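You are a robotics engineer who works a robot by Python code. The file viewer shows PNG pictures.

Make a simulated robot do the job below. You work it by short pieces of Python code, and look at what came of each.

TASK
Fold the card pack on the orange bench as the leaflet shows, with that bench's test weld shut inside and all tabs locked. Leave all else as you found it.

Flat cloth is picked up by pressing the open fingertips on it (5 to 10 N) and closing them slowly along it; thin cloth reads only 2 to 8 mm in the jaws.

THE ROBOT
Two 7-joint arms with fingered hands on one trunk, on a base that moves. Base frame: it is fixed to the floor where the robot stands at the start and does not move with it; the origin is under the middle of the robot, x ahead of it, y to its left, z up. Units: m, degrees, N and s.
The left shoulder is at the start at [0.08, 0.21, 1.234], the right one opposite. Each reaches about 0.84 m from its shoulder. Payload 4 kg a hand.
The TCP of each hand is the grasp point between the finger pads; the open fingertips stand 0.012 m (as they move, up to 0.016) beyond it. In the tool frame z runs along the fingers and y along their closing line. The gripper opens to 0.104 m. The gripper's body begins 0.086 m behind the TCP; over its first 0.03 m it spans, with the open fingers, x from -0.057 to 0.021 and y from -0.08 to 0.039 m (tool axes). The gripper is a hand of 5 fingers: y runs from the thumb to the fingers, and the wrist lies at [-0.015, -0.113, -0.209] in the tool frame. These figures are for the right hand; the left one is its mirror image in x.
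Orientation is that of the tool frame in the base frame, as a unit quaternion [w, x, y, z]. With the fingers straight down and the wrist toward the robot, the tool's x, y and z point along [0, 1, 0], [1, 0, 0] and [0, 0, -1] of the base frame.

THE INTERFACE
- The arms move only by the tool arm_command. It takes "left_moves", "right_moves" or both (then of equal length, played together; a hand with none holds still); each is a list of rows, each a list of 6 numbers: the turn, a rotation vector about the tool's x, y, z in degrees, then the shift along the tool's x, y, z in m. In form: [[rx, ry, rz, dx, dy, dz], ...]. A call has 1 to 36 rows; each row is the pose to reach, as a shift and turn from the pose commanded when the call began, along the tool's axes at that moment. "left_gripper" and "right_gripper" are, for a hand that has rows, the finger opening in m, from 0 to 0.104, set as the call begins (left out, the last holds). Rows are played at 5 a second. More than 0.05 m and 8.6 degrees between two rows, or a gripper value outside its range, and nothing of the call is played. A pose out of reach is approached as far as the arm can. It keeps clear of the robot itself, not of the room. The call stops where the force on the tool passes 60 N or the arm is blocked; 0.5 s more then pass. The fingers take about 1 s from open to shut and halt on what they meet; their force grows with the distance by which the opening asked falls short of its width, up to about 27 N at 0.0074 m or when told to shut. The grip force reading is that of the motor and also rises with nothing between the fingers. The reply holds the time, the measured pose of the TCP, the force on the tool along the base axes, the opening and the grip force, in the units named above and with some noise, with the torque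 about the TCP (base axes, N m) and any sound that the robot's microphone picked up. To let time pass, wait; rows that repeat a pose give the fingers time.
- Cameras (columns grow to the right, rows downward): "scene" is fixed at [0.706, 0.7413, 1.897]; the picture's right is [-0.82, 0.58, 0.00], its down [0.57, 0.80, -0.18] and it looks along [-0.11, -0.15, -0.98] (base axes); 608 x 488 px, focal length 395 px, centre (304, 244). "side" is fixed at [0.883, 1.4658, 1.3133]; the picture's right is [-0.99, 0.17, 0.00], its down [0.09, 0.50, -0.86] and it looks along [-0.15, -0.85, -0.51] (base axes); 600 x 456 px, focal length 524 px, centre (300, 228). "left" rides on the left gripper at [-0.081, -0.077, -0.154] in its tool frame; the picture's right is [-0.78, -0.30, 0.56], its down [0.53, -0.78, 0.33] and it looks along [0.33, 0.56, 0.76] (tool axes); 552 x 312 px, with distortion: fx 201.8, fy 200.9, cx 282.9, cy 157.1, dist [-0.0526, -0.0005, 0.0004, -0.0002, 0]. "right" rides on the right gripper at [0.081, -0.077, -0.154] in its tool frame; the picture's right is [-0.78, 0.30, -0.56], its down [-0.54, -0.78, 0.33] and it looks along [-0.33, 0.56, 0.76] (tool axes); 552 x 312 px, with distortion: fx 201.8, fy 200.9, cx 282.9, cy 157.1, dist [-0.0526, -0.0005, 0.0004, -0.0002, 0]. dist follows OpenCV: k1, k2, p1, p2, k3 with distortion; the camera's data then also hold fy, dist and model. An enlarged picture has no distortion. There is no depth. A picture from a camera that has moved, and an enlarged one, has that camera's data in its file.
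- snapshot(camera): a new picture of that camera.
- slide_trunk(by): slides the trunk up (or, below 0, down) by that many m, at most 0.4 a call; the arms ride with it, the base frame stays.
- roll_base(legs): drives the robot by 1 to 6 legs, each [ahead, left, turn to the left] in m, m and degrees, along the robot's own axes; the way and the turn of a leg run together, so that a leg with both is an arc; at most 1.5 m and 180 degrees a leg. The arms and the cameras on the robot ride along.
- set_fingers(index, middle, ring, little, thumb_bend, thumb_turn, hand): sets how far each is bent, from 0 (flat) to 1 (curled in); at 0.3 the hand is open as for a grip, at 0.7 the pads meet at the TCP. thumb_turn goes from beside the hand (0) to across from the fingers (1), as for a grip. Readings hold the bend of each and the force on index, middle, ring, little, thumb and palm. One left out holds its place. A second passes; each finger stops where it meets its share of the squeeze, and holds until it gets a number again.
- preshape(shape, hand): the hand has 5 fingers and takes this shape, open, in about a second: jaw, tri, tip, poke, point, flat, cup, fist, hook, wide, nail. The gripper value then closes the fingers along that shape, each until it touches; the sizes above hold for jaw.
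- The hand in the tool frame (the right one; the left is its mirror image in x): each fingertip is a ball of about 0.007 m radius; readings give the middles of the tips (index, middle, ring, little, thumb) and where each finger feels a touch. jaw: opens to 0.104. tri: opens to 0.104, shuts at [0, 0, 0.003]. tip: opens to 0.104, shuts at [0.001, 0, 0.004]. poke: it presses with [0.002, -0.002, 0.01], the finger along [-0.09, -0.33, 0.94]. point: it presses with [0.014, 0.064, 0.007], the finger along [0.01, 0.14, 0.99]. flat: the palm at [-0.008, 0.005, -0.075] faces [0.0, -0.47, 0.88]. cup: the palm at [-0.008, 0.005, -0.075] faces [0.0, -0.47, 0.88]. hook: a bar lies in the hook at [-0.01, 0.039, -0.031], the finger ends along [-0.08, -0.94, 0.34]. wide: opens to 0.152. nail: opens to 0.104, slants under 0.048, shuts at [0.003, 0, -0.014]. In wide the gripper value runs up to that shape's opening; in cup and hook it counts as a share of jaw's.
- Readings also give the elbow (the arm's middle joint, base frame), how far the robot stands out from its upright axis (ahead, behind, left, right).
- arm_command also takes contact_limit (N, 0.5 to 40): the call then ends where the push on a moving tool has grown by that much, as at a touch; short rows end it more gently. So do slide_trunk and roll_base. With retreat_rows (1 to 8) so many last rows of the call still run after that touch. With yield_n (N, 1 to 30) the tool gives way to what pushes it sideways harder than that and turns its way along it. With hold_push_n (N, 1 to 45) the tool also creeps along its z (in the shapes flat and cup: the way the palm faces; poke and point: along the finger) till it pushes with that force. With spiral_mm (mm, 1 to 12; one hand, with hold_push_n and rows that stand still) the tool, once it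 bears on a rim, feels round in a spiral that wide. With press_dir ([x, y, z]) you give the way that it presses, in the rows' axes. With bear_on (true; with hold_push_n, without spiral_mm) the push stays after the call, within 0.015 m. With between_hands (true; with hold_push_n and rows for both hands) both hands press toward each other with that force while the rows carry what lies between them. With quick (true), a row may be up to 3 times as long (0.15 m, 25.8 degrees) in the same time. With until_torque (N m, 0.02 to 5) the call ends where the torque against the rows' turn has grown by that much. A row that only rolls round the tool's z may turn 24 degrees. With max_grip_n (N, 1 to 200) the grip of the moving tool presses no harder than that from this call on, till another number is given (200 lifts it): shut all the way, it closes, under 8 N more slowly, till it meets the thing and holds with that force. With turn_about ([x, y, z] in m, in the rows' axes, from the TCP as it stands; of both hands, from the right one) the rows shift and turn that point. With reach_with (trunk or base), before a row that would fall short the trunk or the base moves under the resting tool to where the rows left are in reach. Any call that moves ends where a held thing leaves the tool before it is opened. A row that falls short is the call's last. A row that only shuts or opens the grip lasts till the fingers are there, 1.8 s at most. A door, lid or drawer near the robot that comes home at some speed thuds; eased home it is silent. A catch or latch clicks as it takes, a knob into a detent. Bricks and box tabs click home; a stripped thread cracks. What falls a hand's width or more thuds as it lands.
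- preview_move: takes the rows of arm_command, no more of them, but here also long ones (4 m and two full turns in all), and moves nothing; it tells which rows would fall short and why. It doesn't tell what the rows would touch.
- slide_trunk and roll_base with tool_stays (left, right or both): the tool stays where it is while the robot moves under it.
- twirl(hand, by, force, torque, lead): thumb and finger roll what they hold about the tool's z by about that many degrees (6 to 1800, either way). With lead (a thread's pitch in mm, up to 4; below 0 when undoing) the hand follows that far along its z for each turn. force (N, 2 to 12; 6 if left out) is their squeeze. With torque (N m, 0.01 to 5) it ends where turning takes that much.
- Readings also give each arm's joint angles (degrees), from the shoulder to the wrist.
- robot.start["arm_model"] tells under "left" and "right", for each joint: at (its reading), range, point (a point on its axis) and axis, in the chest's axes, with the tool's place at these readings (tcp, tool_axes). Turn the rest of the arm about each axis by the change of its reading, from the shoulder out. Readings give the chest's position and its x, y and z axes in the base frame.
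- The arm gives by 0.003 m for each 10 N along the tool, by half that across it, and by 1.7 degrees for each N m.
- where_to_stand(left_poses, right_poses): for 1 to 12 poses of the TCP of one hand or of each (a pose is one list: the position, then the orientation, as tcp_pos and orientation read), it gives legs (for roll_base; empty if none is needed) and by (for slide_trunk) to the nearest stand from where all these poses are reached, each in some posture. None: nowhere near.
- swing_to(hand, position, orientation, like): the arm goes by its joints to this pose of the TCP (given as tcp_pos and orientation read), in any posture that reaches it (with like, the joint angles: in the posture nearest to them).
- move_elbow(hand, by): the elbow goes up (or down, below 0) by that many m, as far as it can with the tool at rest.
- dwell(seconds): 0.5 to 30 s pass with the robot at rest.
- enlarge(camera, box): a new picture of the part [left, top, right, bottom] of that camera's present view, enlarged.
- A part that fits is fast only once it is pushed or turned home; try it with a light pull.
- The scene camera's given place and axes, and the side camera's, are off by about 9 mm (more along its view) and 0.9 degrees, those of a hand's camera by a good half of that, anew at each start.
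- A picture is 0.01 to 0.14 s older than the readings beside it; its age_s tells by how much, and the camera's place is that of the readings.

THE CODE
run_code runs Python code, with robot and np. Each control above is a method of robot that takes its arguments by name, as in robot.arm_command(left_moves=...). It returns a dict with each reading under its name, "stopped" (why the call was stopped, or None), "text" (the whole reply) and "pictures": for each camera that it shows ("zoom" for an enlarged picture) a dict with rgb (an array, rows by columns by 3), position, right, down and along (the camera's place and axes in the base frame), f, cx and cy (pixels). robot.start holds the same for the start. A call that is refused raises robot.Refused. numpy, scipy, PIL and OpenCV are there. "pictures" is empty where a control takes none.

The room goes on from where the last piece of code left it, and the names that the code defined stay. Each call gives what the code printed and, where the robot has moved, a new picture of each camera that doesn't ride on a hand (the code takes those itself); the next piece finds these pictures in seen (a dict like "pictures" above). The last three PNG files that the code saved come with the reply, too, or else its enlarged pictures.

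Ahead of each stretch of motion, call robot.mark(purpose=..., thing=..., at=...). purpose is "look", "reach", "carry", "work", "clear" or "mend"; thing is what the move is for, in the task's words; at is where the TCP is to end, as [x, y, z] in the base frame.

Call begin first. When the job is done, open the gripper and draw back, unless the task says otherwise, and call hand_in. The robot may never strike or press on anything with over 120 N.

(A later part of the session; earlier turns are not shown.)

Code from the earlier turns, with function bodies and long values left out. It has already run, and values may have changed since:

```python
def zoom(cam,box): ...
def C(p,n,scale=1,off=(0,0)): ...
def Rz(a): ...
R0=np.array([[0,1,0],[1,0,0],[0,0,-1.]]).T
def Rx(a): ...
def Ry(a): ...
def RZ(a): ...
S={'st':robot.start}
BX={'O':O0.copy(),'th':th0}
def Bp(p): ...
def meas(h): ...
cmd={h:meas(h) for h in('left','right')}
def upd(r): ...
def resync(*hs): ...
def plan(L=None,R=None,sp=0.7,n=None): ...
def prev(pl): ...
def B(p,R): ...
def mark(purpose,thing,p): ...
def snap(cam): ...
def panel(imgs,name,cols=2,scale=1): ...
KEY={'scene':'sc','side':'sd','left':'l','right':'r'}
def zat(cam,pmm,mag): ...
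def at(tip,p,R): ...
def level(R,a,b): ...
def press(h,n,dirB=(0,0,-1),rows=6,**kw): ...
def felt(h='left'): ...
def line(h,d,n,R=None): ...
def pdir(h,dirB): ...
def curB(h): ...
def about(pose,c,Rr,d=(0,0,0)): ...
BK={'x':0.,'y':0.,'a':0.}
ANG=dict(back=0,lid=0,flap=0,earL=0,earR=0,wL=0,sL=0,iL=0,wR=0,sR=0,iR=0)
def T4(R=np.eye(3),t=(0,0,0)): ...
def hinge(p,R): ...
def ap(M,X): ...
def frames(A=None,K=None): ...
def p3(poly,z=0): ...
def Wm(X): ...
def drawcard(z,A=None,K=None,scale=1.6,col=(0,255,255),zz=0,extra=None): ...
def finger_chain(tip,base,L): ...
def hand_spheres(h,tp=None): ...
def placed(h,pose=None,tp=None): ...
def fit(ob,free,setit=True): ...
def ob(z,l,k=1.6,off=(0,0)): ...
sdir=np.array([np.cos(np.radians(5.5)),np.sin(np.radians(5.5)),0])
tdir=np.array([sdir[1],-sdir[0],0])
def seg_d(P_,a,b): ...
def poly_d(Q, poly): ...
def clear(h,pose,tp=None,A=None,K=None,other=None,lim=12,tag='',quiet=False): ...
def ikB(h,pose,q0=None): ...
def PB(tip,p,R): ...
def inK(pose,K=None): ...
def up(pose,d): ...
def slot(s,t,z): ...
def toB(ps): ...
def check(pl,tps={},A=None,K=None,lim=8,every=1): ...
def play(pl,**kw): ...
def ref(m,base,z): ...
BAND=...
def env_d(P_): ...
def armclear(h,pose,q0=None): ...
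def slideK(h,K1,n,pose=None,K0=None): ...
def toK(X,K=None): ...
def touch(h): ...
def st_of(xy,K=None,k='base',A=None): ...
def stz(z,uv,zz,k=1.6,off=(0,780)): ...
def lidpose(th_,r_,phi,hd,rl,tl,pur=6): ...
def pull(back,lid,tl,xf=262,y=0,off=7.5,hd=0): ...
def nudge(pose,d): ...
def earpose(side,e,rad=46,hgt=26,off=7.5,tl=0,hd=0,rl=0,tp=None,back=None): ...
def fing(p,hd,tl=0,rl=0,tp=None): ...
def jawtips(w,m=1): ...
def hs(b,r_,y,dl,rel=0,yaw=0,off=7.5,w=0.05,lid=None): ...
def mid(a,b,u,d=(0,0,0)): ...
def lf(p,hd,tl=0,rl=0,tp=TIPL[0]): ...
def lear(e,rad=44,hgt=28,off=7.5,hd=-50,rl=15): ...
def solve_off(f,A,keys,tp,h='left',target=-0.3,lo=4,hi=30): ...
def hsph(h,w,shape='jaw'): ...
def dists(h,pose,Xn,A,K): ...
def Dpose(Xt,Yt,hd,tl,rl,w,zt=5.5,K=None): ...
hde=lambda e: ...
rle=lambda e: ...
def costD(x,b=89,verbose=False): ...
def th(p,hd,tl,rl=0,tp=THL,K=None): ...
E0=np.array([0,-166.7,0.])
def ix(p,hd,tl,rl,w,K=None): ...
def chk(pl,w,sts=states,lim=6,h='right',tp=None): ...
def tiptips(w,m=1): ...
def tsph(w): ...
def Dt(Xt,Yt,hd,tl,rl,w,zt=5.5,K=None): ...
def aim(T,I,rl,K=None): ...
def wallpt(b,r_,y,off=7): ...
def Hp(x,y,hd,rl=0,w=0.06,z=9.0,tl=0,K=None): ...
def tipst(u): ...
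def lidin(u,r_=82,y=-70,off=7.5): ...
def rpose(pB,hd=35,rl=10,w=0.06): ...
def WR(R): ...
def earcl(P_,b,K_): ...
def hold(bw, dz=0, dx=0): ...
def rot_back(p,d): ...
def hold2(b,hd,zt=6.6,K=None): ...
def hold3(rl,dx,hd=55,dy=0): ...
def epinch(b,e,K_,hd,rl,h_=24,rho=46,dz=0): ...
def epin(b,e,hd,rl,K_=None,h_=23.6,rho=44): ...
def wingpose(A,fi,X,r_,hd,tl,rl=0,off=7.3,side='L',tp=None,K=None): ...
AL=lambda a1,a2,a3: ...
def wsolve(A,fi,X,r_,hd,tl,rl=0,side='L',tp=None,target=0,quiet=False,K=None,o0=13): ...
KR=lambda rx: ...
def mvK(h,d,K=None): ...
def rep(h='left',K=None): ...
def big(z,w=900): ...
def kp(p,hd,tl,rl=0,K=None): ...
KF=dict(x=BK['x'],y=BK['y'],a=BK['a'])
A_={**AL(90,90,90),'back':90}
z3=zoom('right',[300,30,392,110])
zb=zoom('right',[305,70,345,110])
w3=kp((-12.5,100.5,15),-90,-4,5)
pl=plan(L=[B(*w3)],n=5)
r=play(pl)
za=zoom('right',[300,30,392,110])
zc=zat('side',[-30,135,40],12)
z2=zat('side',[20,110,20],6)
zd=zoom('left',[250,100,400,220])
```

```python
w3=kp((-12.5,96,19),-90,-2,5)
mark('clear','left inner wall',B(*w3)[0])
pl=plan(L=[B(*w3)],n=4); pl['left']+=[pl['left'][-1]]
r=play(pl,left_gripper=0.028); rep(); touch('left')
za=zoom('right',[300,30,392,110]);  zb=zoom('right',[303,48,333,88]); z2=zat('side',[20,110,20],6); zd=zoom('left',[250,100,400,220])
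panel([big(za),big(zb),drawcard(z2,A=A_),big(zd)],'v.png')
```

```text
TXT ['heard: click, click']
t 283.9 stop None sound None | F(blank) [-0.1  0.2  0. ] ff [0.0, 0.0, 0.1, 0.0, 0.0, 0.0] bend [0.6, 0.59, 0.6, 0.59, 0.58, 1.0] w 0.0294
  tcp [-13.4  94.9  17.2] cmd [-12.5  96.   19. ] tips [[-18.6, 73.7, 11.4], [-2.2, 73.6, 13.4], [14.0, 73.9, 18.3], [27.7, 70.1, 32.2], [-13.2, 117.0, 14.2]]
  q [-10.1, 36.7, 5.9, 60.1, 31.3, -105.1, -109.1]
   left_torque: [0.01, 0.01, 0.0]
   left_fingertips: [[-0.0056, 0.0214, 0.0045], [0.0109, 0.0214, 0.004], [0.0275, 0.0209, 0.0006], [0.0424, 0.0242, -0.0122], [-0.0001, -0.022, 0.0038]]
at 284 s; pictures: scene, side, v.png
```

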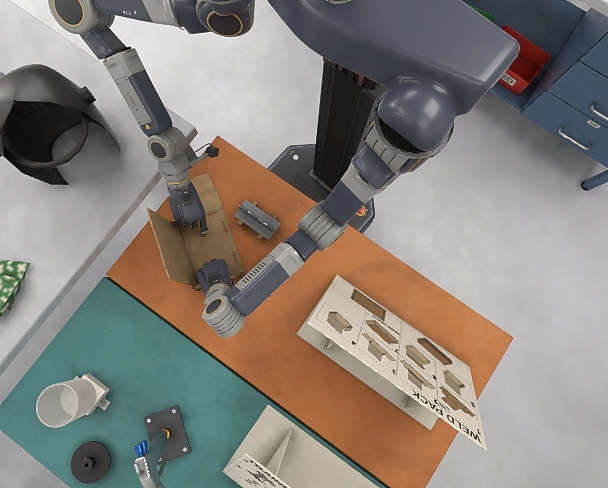

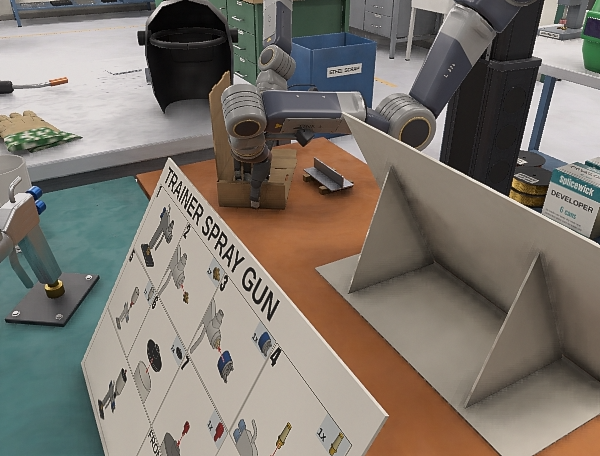

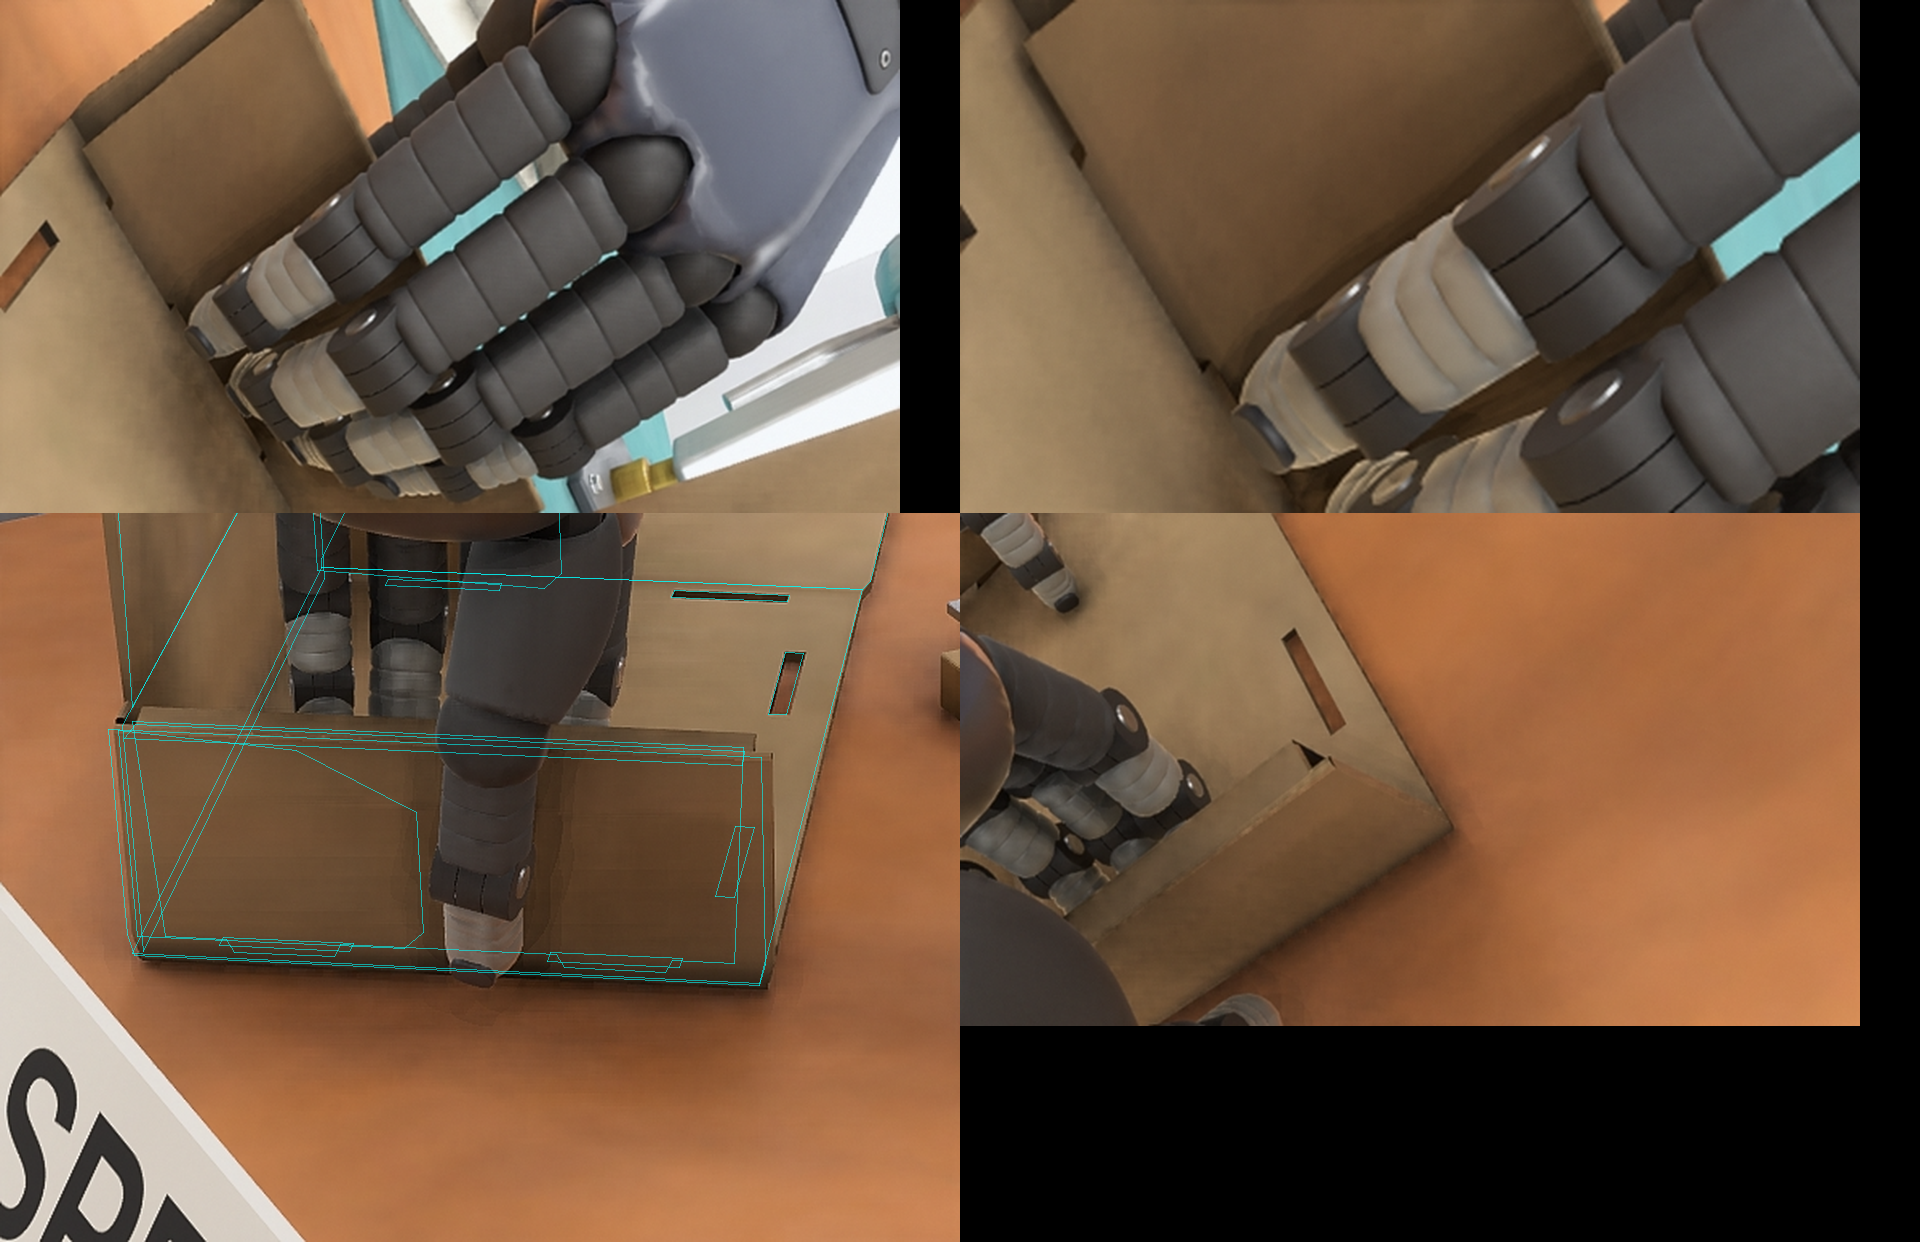

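```python
ANG.update(AL(90,90,90)); ANG['back']=88
print([k for k in S['st'] if 'hear' in k or 'sound' in k])
print(E0,sdir,tdir,BAND)
z1=zat('scene',[-80,-100,20],3); z2=zat('side',[-80,-200,100],3); z4=zoom('left',[170,0,330,120]); z4['cam']=C(z4,'l')
panel([drawcard(z1),drawcard(z2),drawcard(z4),big(snap('right'))],'v.png')
```

```text
['heard']
[   0.  -166.7    0. ] [0.9954 0.0958 0.    ] [ 0.0958 -0.9954  0.    ] [[ -66. -351.  238.]
 [ -37. -299.  238.]
 [   0. -281.  238.]
 [  21. -280.  238.]
 [  40. -288.  238.]
 [  78. -310.  238.]
 [ 102. -338.  238.]]
at 284 s; pictures: v.png
```

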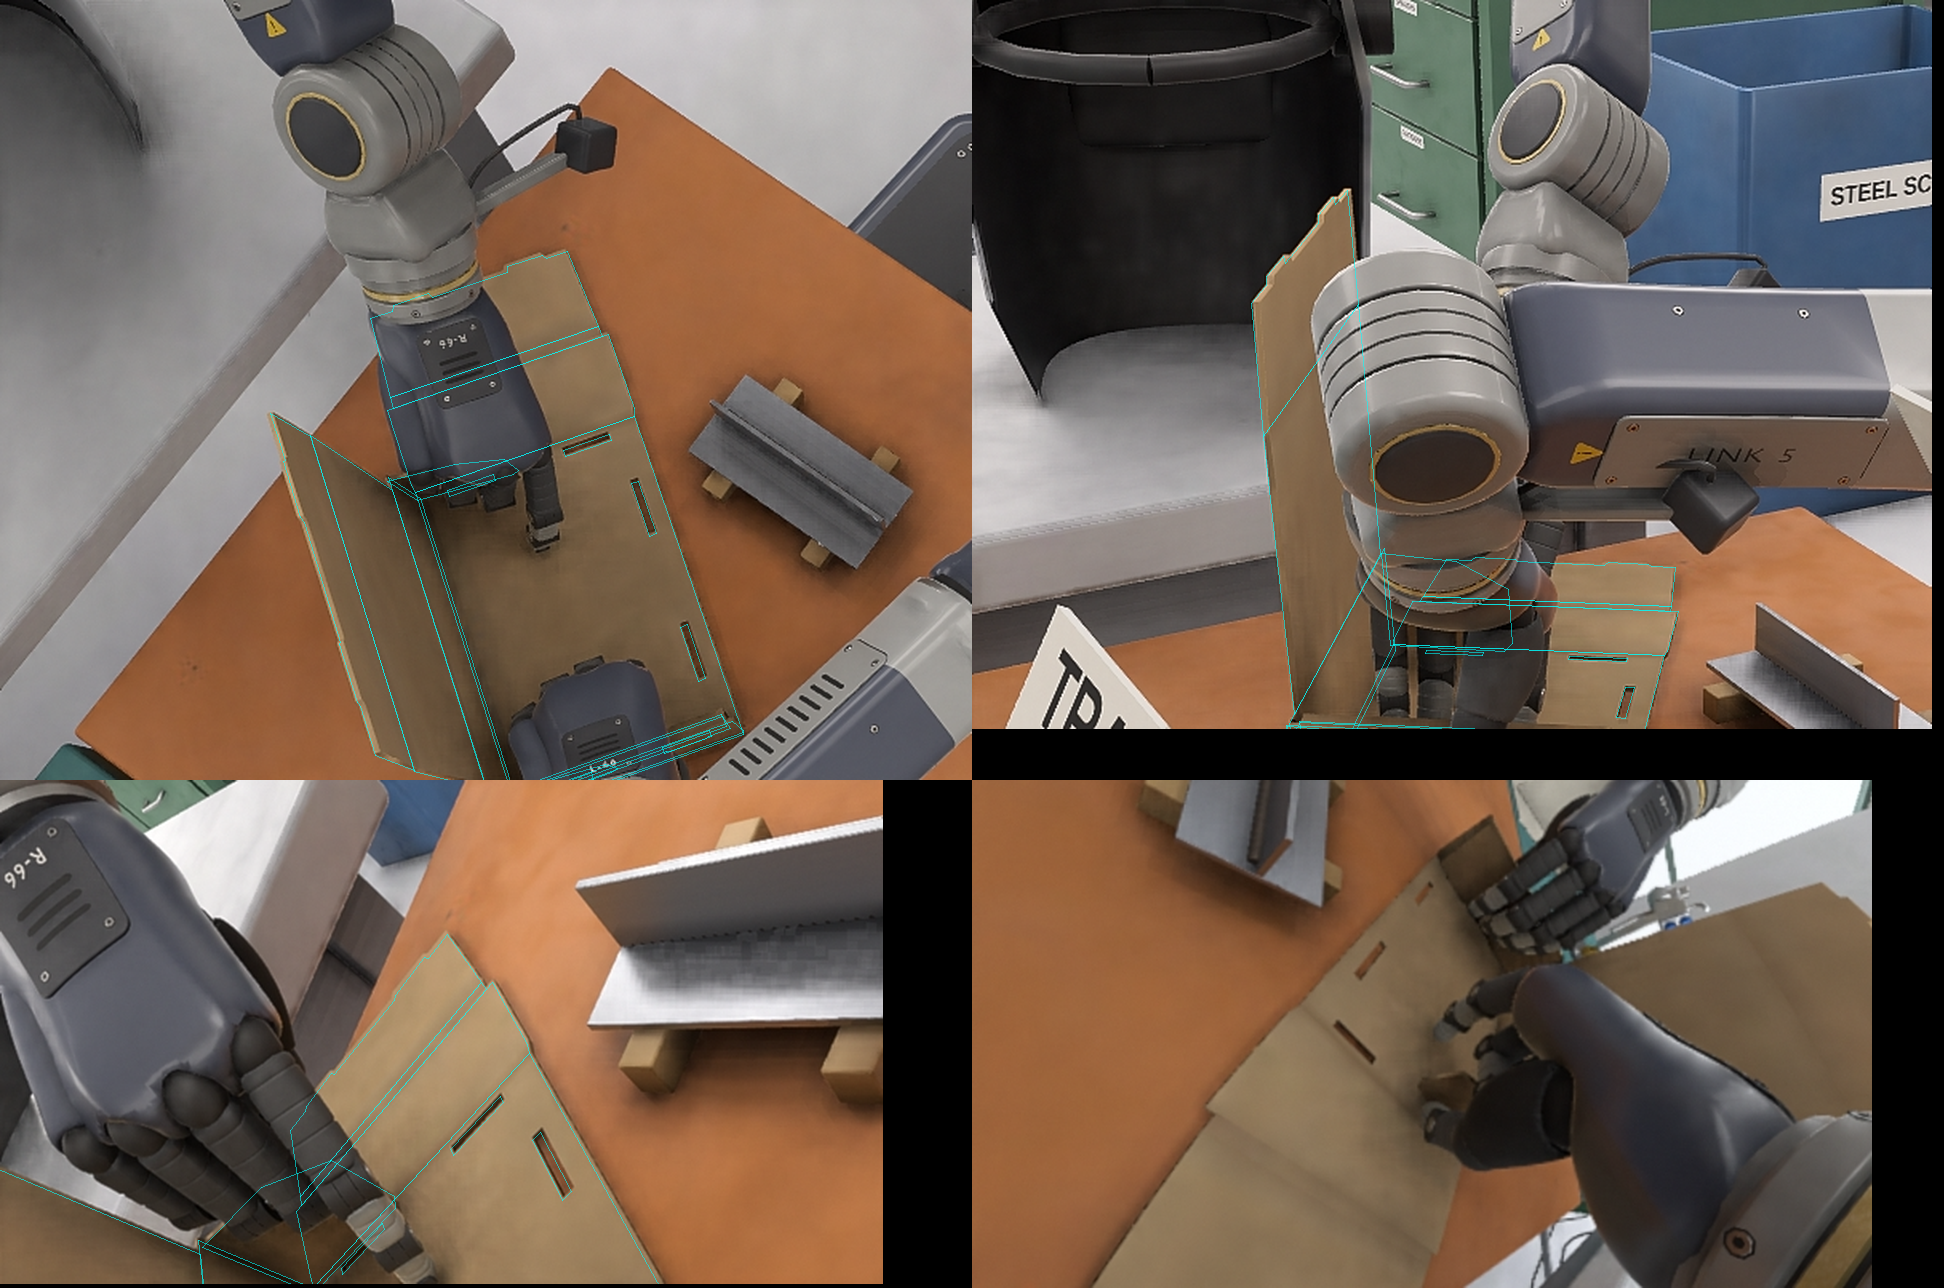

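```python
print([(j['range']) for j in robot.start['arm_model']['right']['joints']] if 'joints' in robot.start['arm_model']['right'] else robot.start['arm_model']['right'])
JR=jawtips(0.04,1)
def thR(p,hd,tl,rl=0,tp=None,K=None): 
    tp=JR if tp is None else tp
    return inK(PB(tp[4]*1000,p,RZ(hd)@Ry(-tl)@Rx(rl)@R0),K or KF)
for hd,tl,rl in ((90,20,0),(90,20,-15),(90,0,-15),(75,20,-10),(60,20,0),(45,20,0),(20,20,0),(-28,20,0)):
    P_=thR((-25,-216,14) if hd>30 else (-50,-196,11),hd,tl,rl)
    a=armclear('right',P_); print(hd,tl,rl,a[0],a[1],'el',a[2],'wr',a[3],a[4], clear('right',P_,JR,lim=25,quiet=True).keys().__len__())
```

```text
{'at': [-11.78, 61.14, -38.72, 67.46, 9.39, -91.36, 44.82], 'range': [[-107.0, 107.0], [-66.0, 124.0], [-147.0, 147.0], [2.0, 147.0], [-164.0, 164.0], [-115.0, 115.0], [-172.0, 172.0]], 'point': [[0.0772, -0.2111, 0.0701], [0.0773, -0.2111, 0.0001], [0.1546, -0.1949, -0.0432], [0.33, -0.1711, -0.1578], [0.3688, -0.1015, -0.1007], [0.4811, 0.0423, -0.0093], [0.5234, 0.0424, -0.0651]], 'axis': [[0.0022, 0.0009, -1.0], [0.2041, -0.979, -0.0004], [0.8584, 0.1792, -0.4806], [0.4536, -0.7026, 0.5483], [0.5502, 0.7047, 0.4479], [0.562, -0.7093, 0.4256], [0.6045, 0.0008, -0.7966]], 'slides': [False, False, False, False, False, False, False], 'tcp': [0.5952, 0.0575, -0.2181], 'tool_axes': [[-0.0006, 1.0, 0.0006], [1.0, 0.0006, 0.0033], [0.0033, 0.0006, -1.0]]}
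90 20 0 [  78.   81. -144.  104.   12.   19.   36.] 0.0 el [-347. -453.  399.] wr [-207. -295.  184.] {} 3
90 20 -15 [  95.   71. -144.  111.    2.    6.   23.] 0.0 el [-433. -445.  347.] wr [-255. -267.  181.] {} 5
90 0 -15 [  70.   80. -142.  118.    5.  -22.   38.] 0.0 el [-307. -443.  393.] wr [-223. -209.  223.] {} 22
75 20 -10 [ 103.   65. -144.  115.   -1.   -3.   29.] 0.0 el [-469. -428.  318.] wr [-268. -249.  184.] {} 6
60 20 0 [ 107.   63. -143.  115.    2.   -8.   37.] 0.0 el [-485. -417.  306.] wr [-270. -246.  184.] {} 4
45 20 0 [ 107.   60. -147.  119.  -26.  -24.   69.] 5.3 el [-484. -410.  291.] wr [-280. -215.  190.] {} 4
20 20 0 [  61.   56. -147.  121.  -23.  -89.  109.] 15.2 el [-280. -389.  275.] wr [-287.  -98.  199.] {} 6
-28 20 0 [  83.   18. -143.  107.  -43. -115.  104.] 0.0 el [-394. -269.  149.] wr [-255.   -4.  181.] {} 5
at 284 s; pictures: none, as the robot has not moved
```

```python
fit(ob(z1,[((587,444),'base',(-35,-92)),((643,507),'base',(-54.4,-45)),((693,651),'base',(-54.4,45))]),['x','y','a'])
KF=dict(x=BK['x'],y=BK['y'],a=BK['a'])
KT=lambda rx:{**KF,'px':0,'py':100.35,'rx':rx}
LG=((-12.5,95.6,24),-90,-12,5)
clear('left',kp(*LG),jawtips(0.008,-1),lim=8); print(armclear('left',kp(*LG)))
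J6=jawtips(0.06,1)
p,R=meas('right'); pR=toK(Bp(p)*1000,KF); print(pR)
RB=Rz(BX['th']).T@R
e1=(ap(frames(None,KF)['base'],pR+[-1,-7,14]),RB); e2=kp((4,-112,70),94,5,-13); e3=kp((-22,-175,72),90,22,-5)
for P_ in (e1,e2,e3): print(armclear('right',P_))
clear('right',e3,jawtips(0.104,1),lim=25)
cmd['right']=(p-np.array([0,0,0.0085]),cmd['right'][1])
plR=plan(R=[B(*e1),B(*e2),B(*e3)],n=12); check(plR,{},lim=8); prev(plR)
```

```text
{'x': np.float64(-20.2), 'y': np.float64(21.7), 'a': np.float64(-29.0)} res [-0.3 -0.   0.4 -0.1 -0.1  0.1]
 {'iL:f0tip': -1.9, 'iL:f1tip': -1.6, 'wL:thtip': 0.2, 'iL:f2tip': 0.4, 'earL:f2tip': 3.7, 'earL:f1tip': 4.1, 'wL:f0tip': 4.9, 'wL:thumb': 5.2, 'wL:f1tip': 5.2, 'iL:f3tip': 5.4, 'sL:thumb': 6.9, 'iL:thtip': 7.0, 'wL:f2tip': 7.2}
(array([ -13.,   36.,    2.,   66.,   25., -104., -104.]), np.float64(0.0), array([-240.,  226.,  174.]), array([ 45., 172., 253.]), {})
[ 14.8225 -90.6278   7.4588]
(array([  52.,   81., -134.,  106.,   14.,  -16.,   40.]), np.float64(0.0), array([-224., -402.,  394.]), array([-144., -172.,  218.]), {'helmet': 31})
(array([  55.,   91., -132.,  115.,   20.,  -15.,   43.]), np.float64(0.0), array([-235., -411.,  446.]), array([-156., -183.,  267.]), {})
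(array([  83.,   84., -139.,  113.,   11.,   13.,   35.]), np.float64(0.0), array([-371., -457.,  411.]), array([-216., -280.,  224.]), {})
 {}
rows 12 [('r wR:thtip', (-4.0, 0)), ('r base:f0tip', (-3.7, 0)), ('r base:thtip', (-3.6, 0)), ('r earR:f1', (-3.4, 0)), ('r earR:f2', (-2.5, 0)), ('r bench:thtip', (-0.5, 0)), ('r bench:f0tip', (-0.2, 0)), ('r earR:thtip', (0.3, 0)), ('r earR:f3', (6.4, 0))]
every row is in reach
right fingertips at the last pose, as now bent (base frame): [[0.74, 0.322, 0.888], [0.731, 0.255, 0.929], [0.745, 0.248, 0.935], [0.754, 0.241, 0.941], [0.738, 0.271, 0.871]]
at 284 s; pictures: scene, side
```

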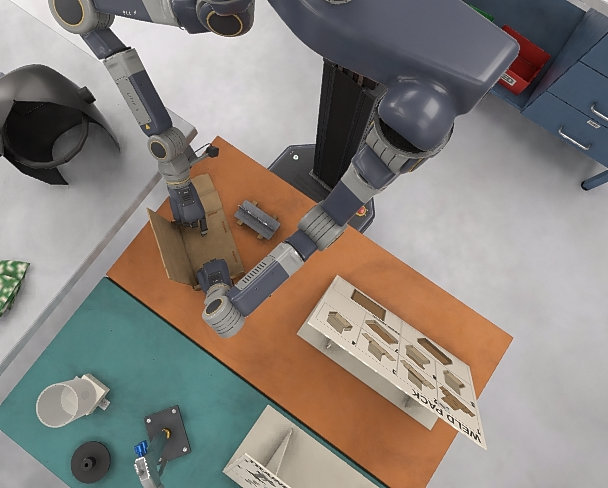

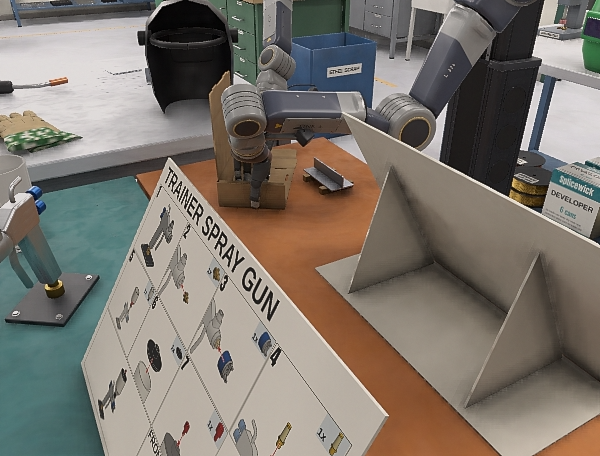

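```python
mark('reach','card pack, left wall',B(*kp(*LG))[0])
r=play(plan(L=[B(*kp(*LG))],n=4))
r=play({'left':[cmd['left']]*4},left_gripper=0.0,max_grip_n=20); rep()
mark('reach','right side wall',B(*e3)[0])
r=play(plR); rep('right'); rep()
resync('right')
r=upd(robot.preshape(shape='jaw',hand='right'))
z1=zat('scene',[-80,-80,20],3); z2=zat('side',[-80,-100,50],4); z4=zoom('left',[150,0,350,150]); z4['cam']=C(z4,'l'); z3=zoom('right',[176,40,426,220]); z3['cam']=C(z3,'r')
panel([drawcard(z1),drawcard(z2),drawcard(z4),drawcard(z3)],'v.png')
```

```text
t 287.0 stop None sound None | F(blank) [ 1.1 -0.1  1. ] ff [10.2, 4.8, 2.3, 0.1, 16.7, 0.0] bend [0.67, 0.67, 0.68, 0.7, 0.68, 1.0] w 0.0063
  tcp [-14.   95.3  22.2] cmd [-12.5  95.6  24. ] tips [[-19.4, 85.3, 15.8], [-3.5, 84.9, 18.2], [13.5, 84.9, 22.6], [27.9, 82.8, 35.8], [-13.3, 104.3, 22.1]]
  q [-12.6, 35.3, 1.8, 66.1, 25.0, -104.2, -104.5]
TXT ['stopped in row 4 (right hand): the held thing left the tool; the commanded pose is now the measured one']
t 288.2 stop stopped in row 4 (right hand): the held thing left the tool; the commanded pose is now the measured one sound None | F(blank) [-0.5 -0.3  0.8] ff [0.0, 0.1, 0.0, 0.1, 0.0, 0.0] bend [0.45, 1.0, 1.0, 1.0, 0.69, 1.0] w 0.0352
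  tcp [ 16.  -99.7  20.6] cmd [ 16.  -99.7  20.6] tips [[7.5, -61.1, 17.2], [11.1, -106.7, 77.5], [25.5, -107.8, 88.1], [33.3, -109.4, 97.2], [17.3, -109.7, 16.9]]
  q [52.8, 80.9, -134.1, 106.5, 14.2, -15.1, 39.0]
t 288.2 stop stopped in row 4 (right hand): the held thing left the tool; the commanded pose is now the measured one sound None | F(blank) [-0.5  0.3  0.7] ff [10.5, 4.4, 2.0, 0.1, 17.0, 0.0] bend [0.67, 0.67, 0.68, 0.7, 0.69, 1.0] w 0.0062
  tcp [-11.8  96.9  24. ] cmd [-12.5  95.6  24. ] tips [[-17.3, 86.9, 17.6], [-1.3, 86.6, 19.9], [16.6, 86.6, 24.2], [30.0, 84.5, 37.5], [-11.2, 105.9, 23.9]]
  q [-12.7, 35.2, 1.9, 66.5, 25.0, -104.6, -104.2]
at 290 s; pictures: scene, side, v.png
```

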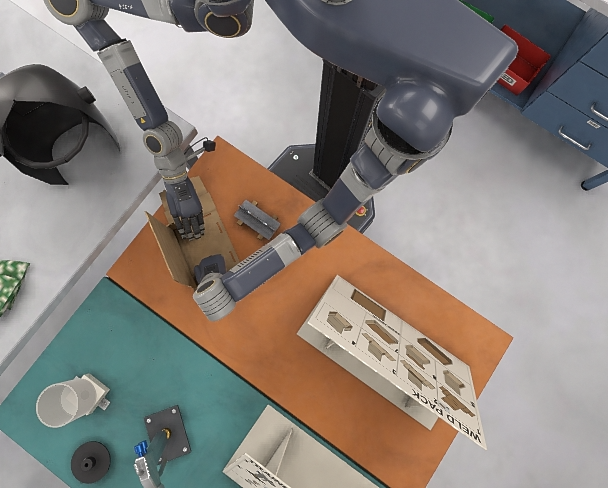

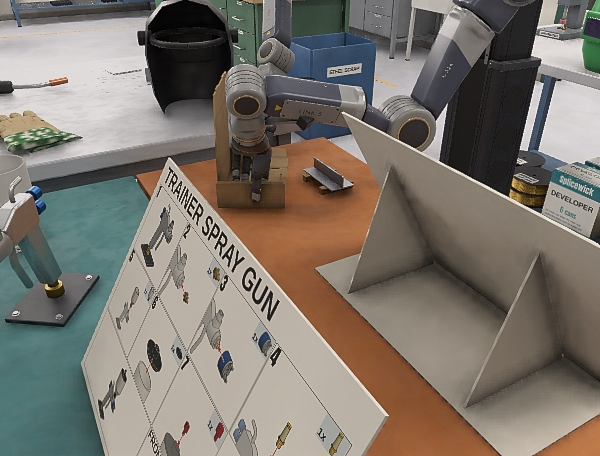

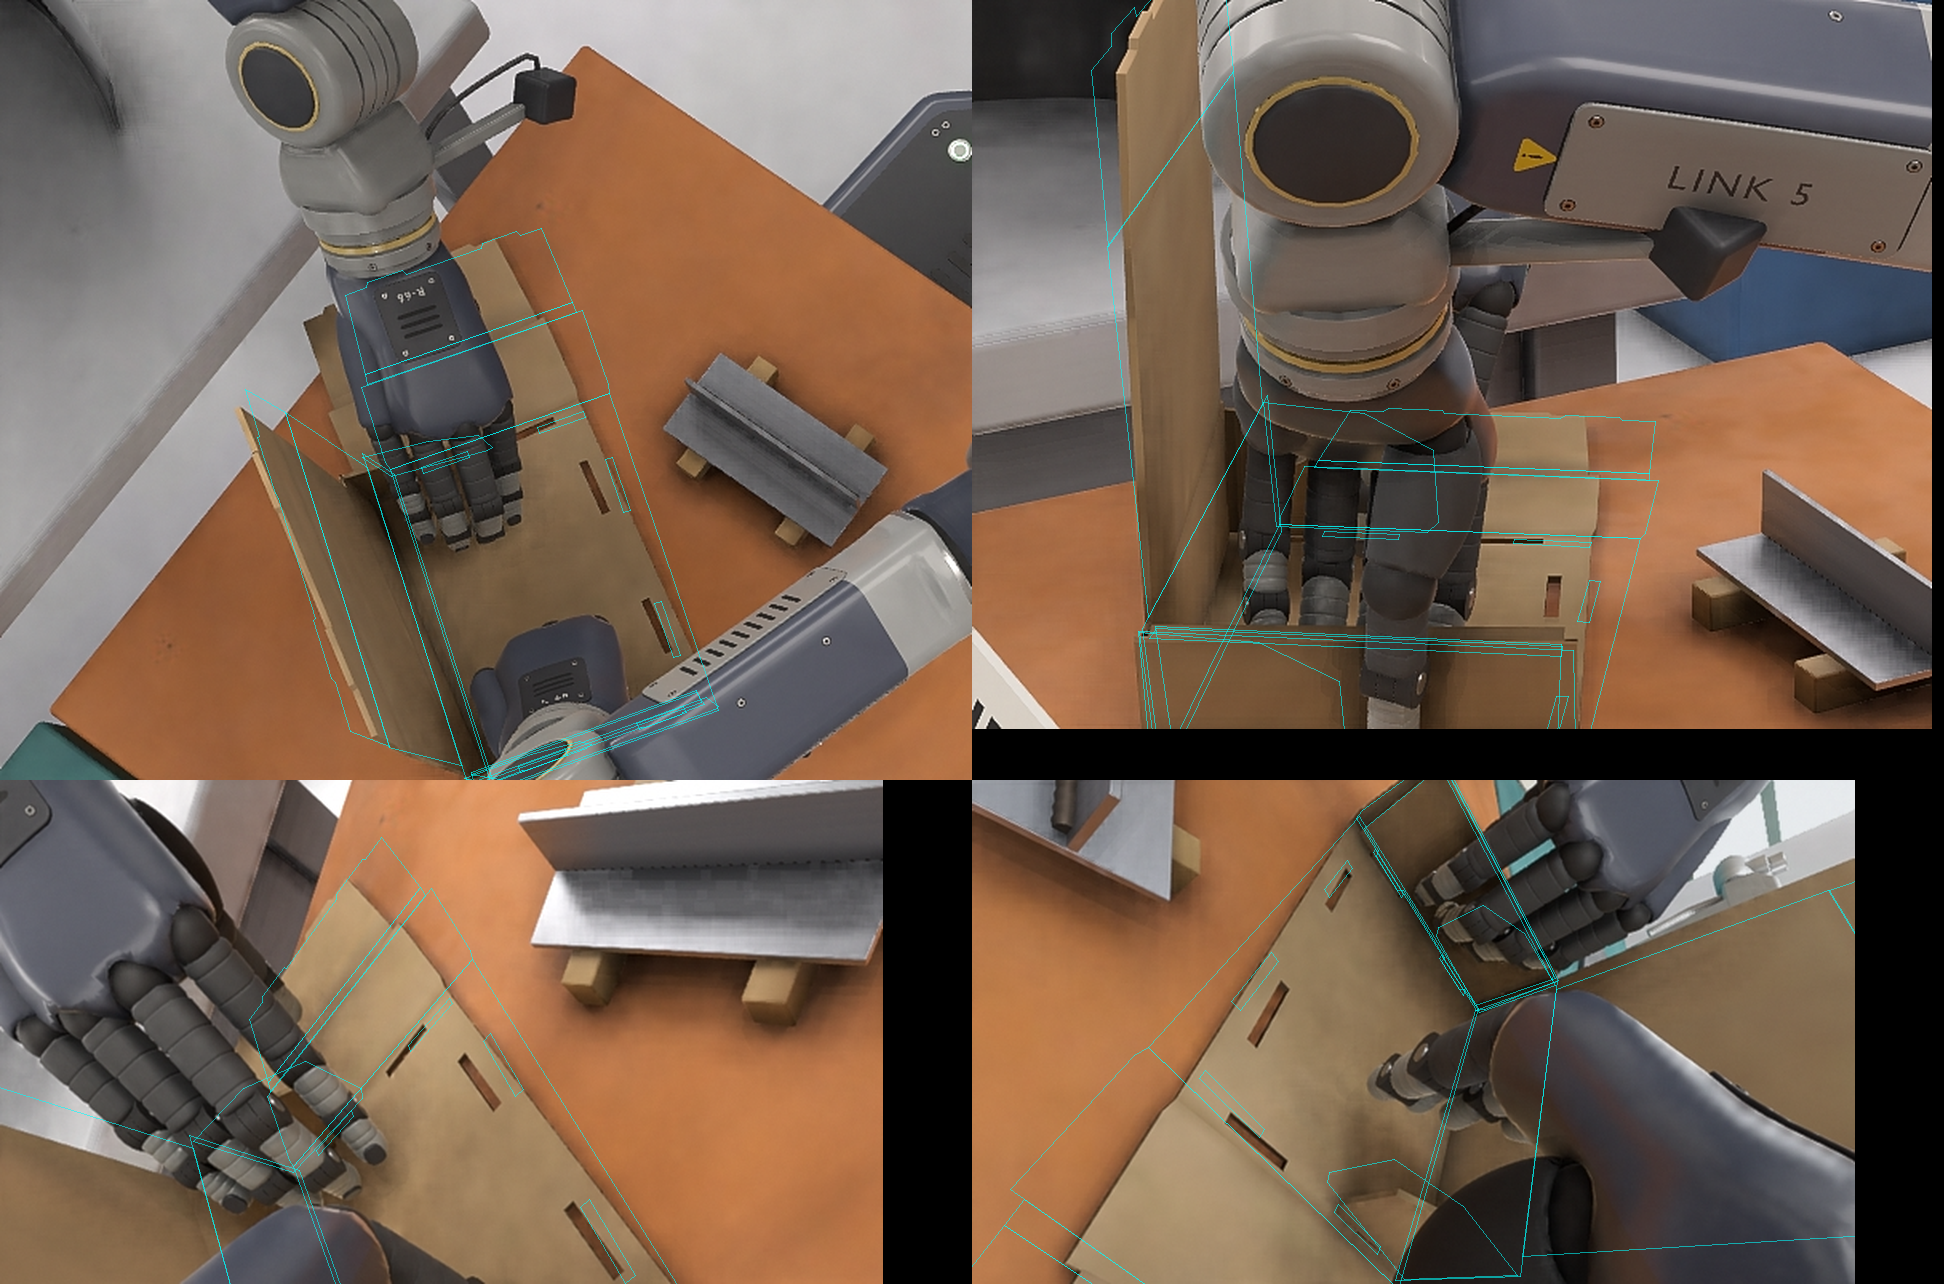

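```python
rep('right'); touch('right'); rep(); print(S['st'].get('heard'))
print([l for l in r['text'].split('\n') if not l.startswith(('left','right','chest','trunk','robot x','stands','time'))])
fit(ob(z1,[((594,487),'base',(-54.4,-45)),((657,626),'base',(-54.4,45)),((304,321),'iR',(60.6,-209))])+ob(z2,[((1513,541),'base',(-35,-92)),((1553,597),'base',(-54.4,-45))],off=(972,0))+ob(z4,[((406,1049),'base',(-35,-92)),((479,1081),'base',(-54.4,-45)),((594,1241),'base',(-54.4,45))],off=(0,780)),['x','y','a'])
z5=zat('scene',[-25,-85,25],8); z6=zoom('right',[240,130,370,230]); z6['cam']=C(z6,'r')
panel([drawcard(z1),drawcard(z5),drawcard(z4),drawcard(z6)],'v.png')
```

```text
t 289.1 stop None sound None | F(blank) [-0.5 -0.9 -0.6] ff [0.0, 0.0, 0.3, 0.1, 0.1, 0.1] bend [0.32, 0.36, 0.34, 0.44, 0.31, 0.97] w 0.0988
  tcp [  15.6 -100.    20.5] cmd [ 16.  -99.7  20.6] tips [[5.3, -45.6, 19.2], [21.7, -47.2, 23.3], [38.5, -44.1, 30.1], [49.0, -53.8, 47.8], [21.6, -157.6, 14.5]]
  q [52.9, 80.8, -134.1, 106.5, 14.2, -15.1, 38.9]
   right_torque: [0.01, 0.01, -0.01]
   right_fingertips: [[0.0057, 0.0549, 0.004], [-0.011, 0.0519, 0.0039], [-0.0292, 0.0537, 0.0019], [-0.043, 0.0443, -0.0136], [0.0005, -0.0582, 0.0016]]
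   right_touch: [-, -, [-0.0322, 0.058, 0.0091], -, -]
t 289.1 stop None sound None | F(blank) [ 0.9 -0.1  0. ] ff [11.8, 3.7, 1.1, 0.1, 16.7, 0.1] bend [0.66, 0.68, 0.69, 0.7, 0.69, 1.0] w 0.0059
  tcp [-12.1  96.7  23.8] cmd [-12.5  95.6  24. ] tips [[-18.0, 86.5, 16.8], [-1.6, 86.4, 19.7], [15.9, 87.7, 23.7], [29.8, 84.3, 37.3], [-13.0, 104.1, 23.6]]
  q [-12.7, 35.2, 1.9, 66.5, 25.0, -104.5, -104.2]
click, click
[]
{'x': np.float64(-12.4), 'y': np.float64(18.9), 'a': np.float64(-24.2)} res [ 1.6  0.   0.7  0.3  1.6 -0.3 -2.8 -0.6  1.9 -0.6 -0.4  0.8 -0.1 -0.  -0.9 -0.2]
at 290 s; pictures: v.png
```

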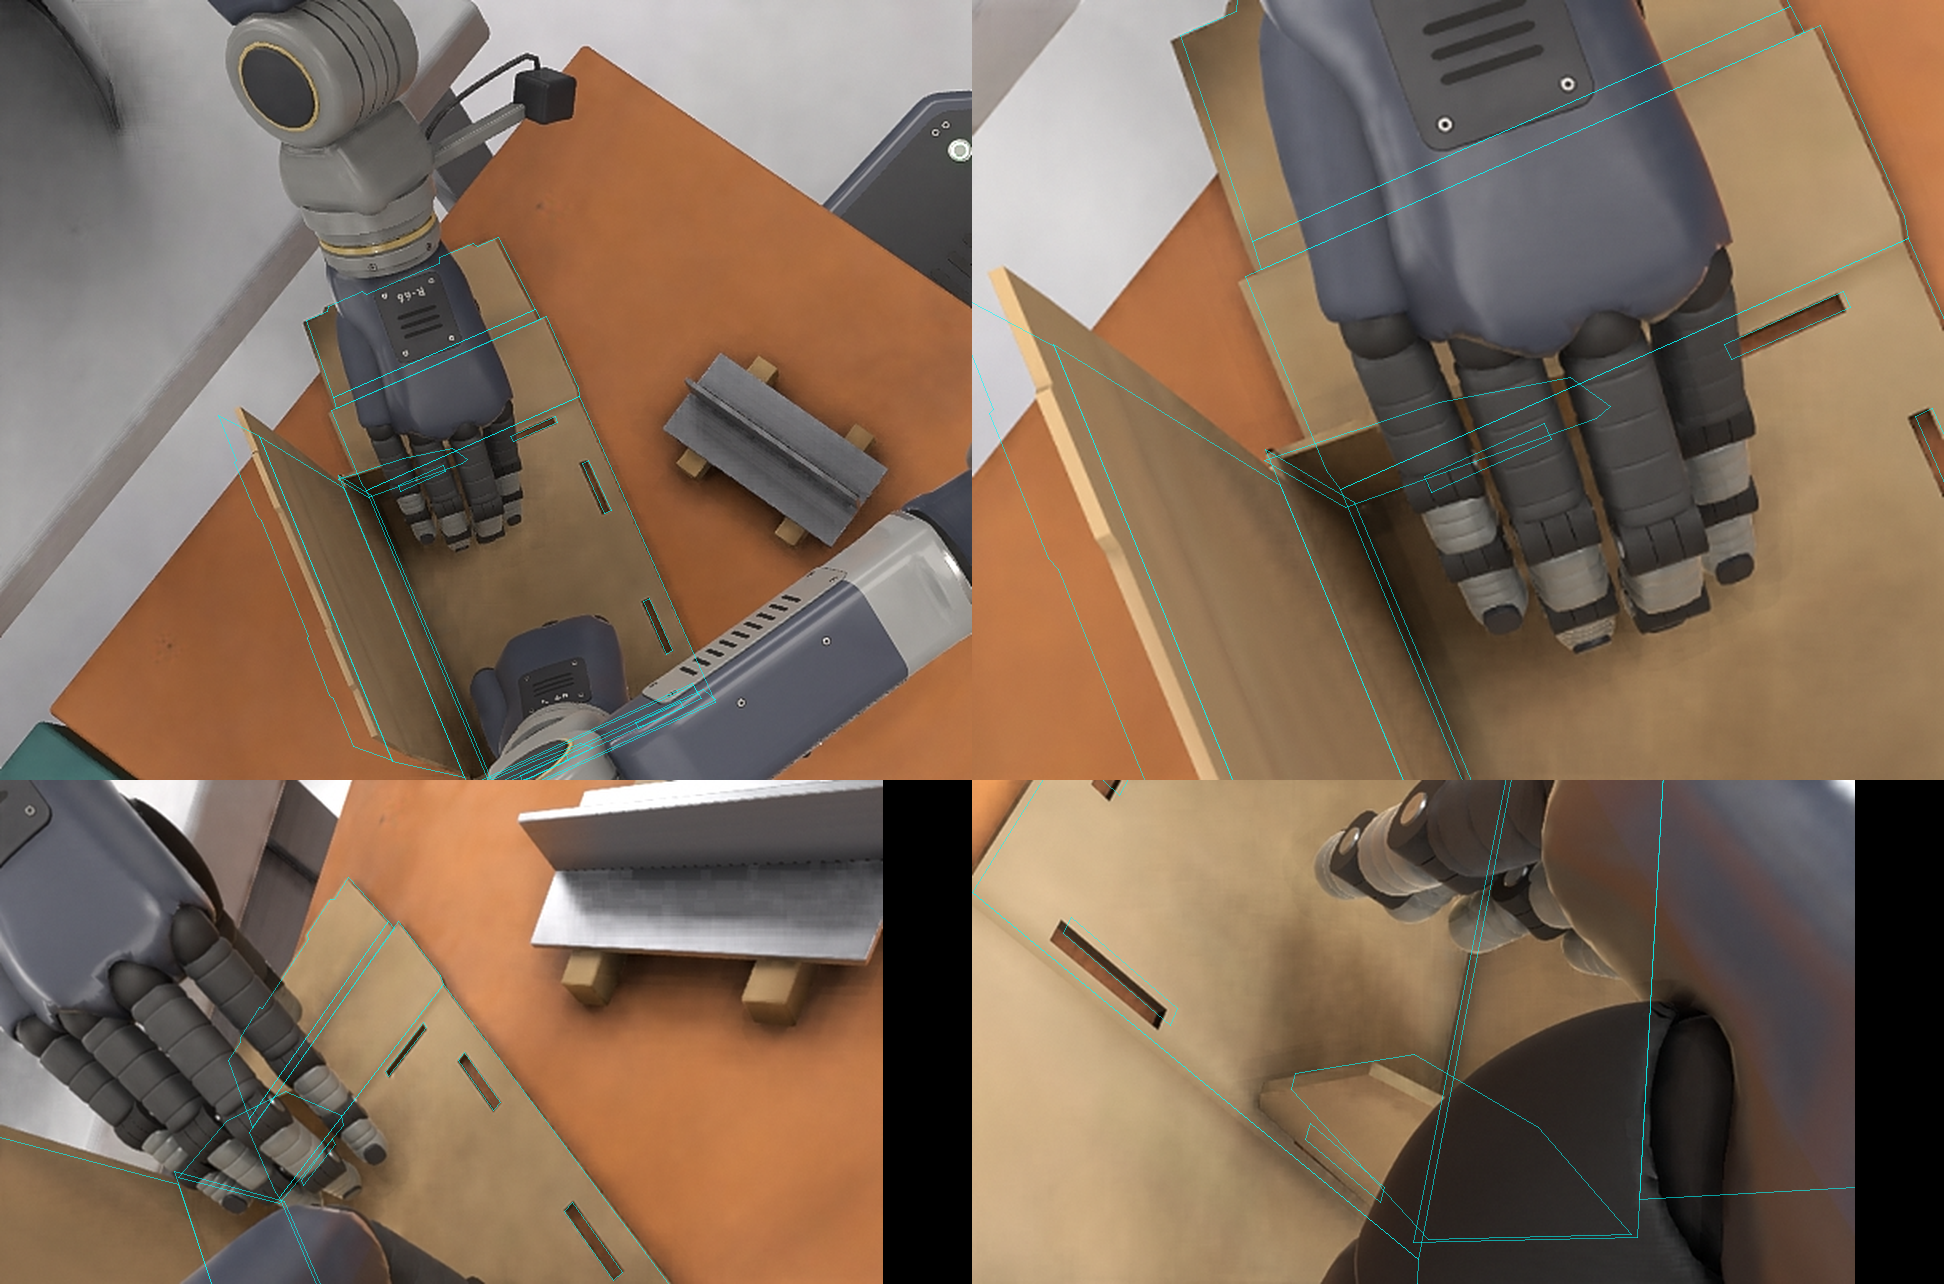

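```python
_play0=play
def play(pl,soft=False,**kw):
    S['st'].pop('heard',None)
    r=_play0(pl,**kw)
    if r['stopped']:
        for h in pl: cmd[h]=meas(h) if np.linalg.norm(r[h+'_ft_force'])<4 else cmd[h]
        if not soft:
            for h in pl: rep(h)
            raise RuntimeError('stopped: '+r['stopped'])
    return r
def txt(r): print([l for l in r['text'].split('\n') if not l.startswith(('left','right','chest','trunk','robot x','stands','time'))])
KF=dict(x=BK['x'],y=BK['y'],a=BK['a']); ANG.update(back=91,earR=90)
def tiltpose(P_,rx):
    T=frames(None,KT(rx))['base']@np.linalg.inv(frames(None,KF)['base']); return (ap(T,P_[0]),T[:3,:3]@P_[1])
resync('right')
LG0=curB('left')
p,R=curB('right'); pR=toK(p,KF); print(pR)
e1=(p+np.array([0,0,38.])+frames(None,KF)['base'][:3,:3]@[-3,-4,0],R); e2=kp((-3,-128,76),91,8,-12); e3=thR((-20,-226,42),90,22,-6,tp=J6); e4=thR((-20,-229,13),90,25,-5,tp=J6)
n=18
plR=plan(R=[B(*e1),B(*e2),B(*e3),B(*e4)],n=n)
rxs=[-4*np.clip((i-9)/6,0,1) for i in range(n)]
pl={'right':plR['right'],'left':[B(*tiltpose(LG0,x)) for x in rxs]}
check(pl,{'right':J6},K=lambda i:KT(rxs[i]),lim=10); prev(pl)
for P_ in (e1,e2,e3,e4): print(armclear('right',P_))
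```

```text
[  -1.1954 -101.512    20.4588]
rows 18 [('l wL:thtip', (-4.5, 0)), ('l iL:f0tip', (-2.2, 0)), ('l iL:f1tip', (-0.7, 0)), ('l iL:f2tip', (-0.6, 0)), ('l iL:thtip', (2.3, 0)), ('l earL:f2tip', (2.7, 0)), ('l wL:thumb', (3.2, 0)), ('l iL:f3tip', (4.0, 0)), ('l wL:f0tip', (4.6, 0)), ('l earL:f1tip', (5.2, 0)), ('l sL:thumb', (5.7, 0)), ('l wL:f1tip', (6.1, 0)), ('l wL:f2tip', (6.2, 0)), ('l earL:f3tip', (7.3, 0)), ('l iL:f0', (8.8, 0)), ('r bench:thtip', (9.5, 17)), ('l iL:thumb', (10.0, 0))]
every row is in reach
left fingertips at the last pose, as now bent (base frame): [[0.803, 0.534, 0.823], [0.819, 0.53, 0.825], [0.836, 0.527, 0.83], [0.849, 0.521, 0.844], [0.813, 0.551, 0.828]]
right fingertips at the last pose, as now bent (base frame): [[0.756, 0.306, 0.855], [0.773, 0.307, 0.859], [0.788, 0.303, 0.864], [0.8, 0.29, 0.881], [0.743, 0.203, 0.809]]
(array([  53.,   88., -132.,  112.,   18.,  -16.,   41.]), np.float64(0.0), array([-222., -408.,  434.]), array([-146., -178.,  256.]), {'helmet': 31})
(array([  59.,   93., -134.,  113.,   18.,   -5.,   42.]), np.float64(0.0), array([-251., -424.,  457.]), array([-150., -215.,  266.]), {'helmet': 35})
(array([  79.,   86., -141.,  105.,   12.,   24.,   34.]), np.float64(0.0), array([-347., -457.,  424.]), array([-191., -313.,  211.]), {'helmet': 20})
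(array([  79.,   80., -143.,   98.,   11.,   29.,   32.]), np.float64(0.0), array([-349., -456.,  395.]), array([-192., -325.,  174.]), {'helmet': 18})
at 290 s; pictures: scene, side
```

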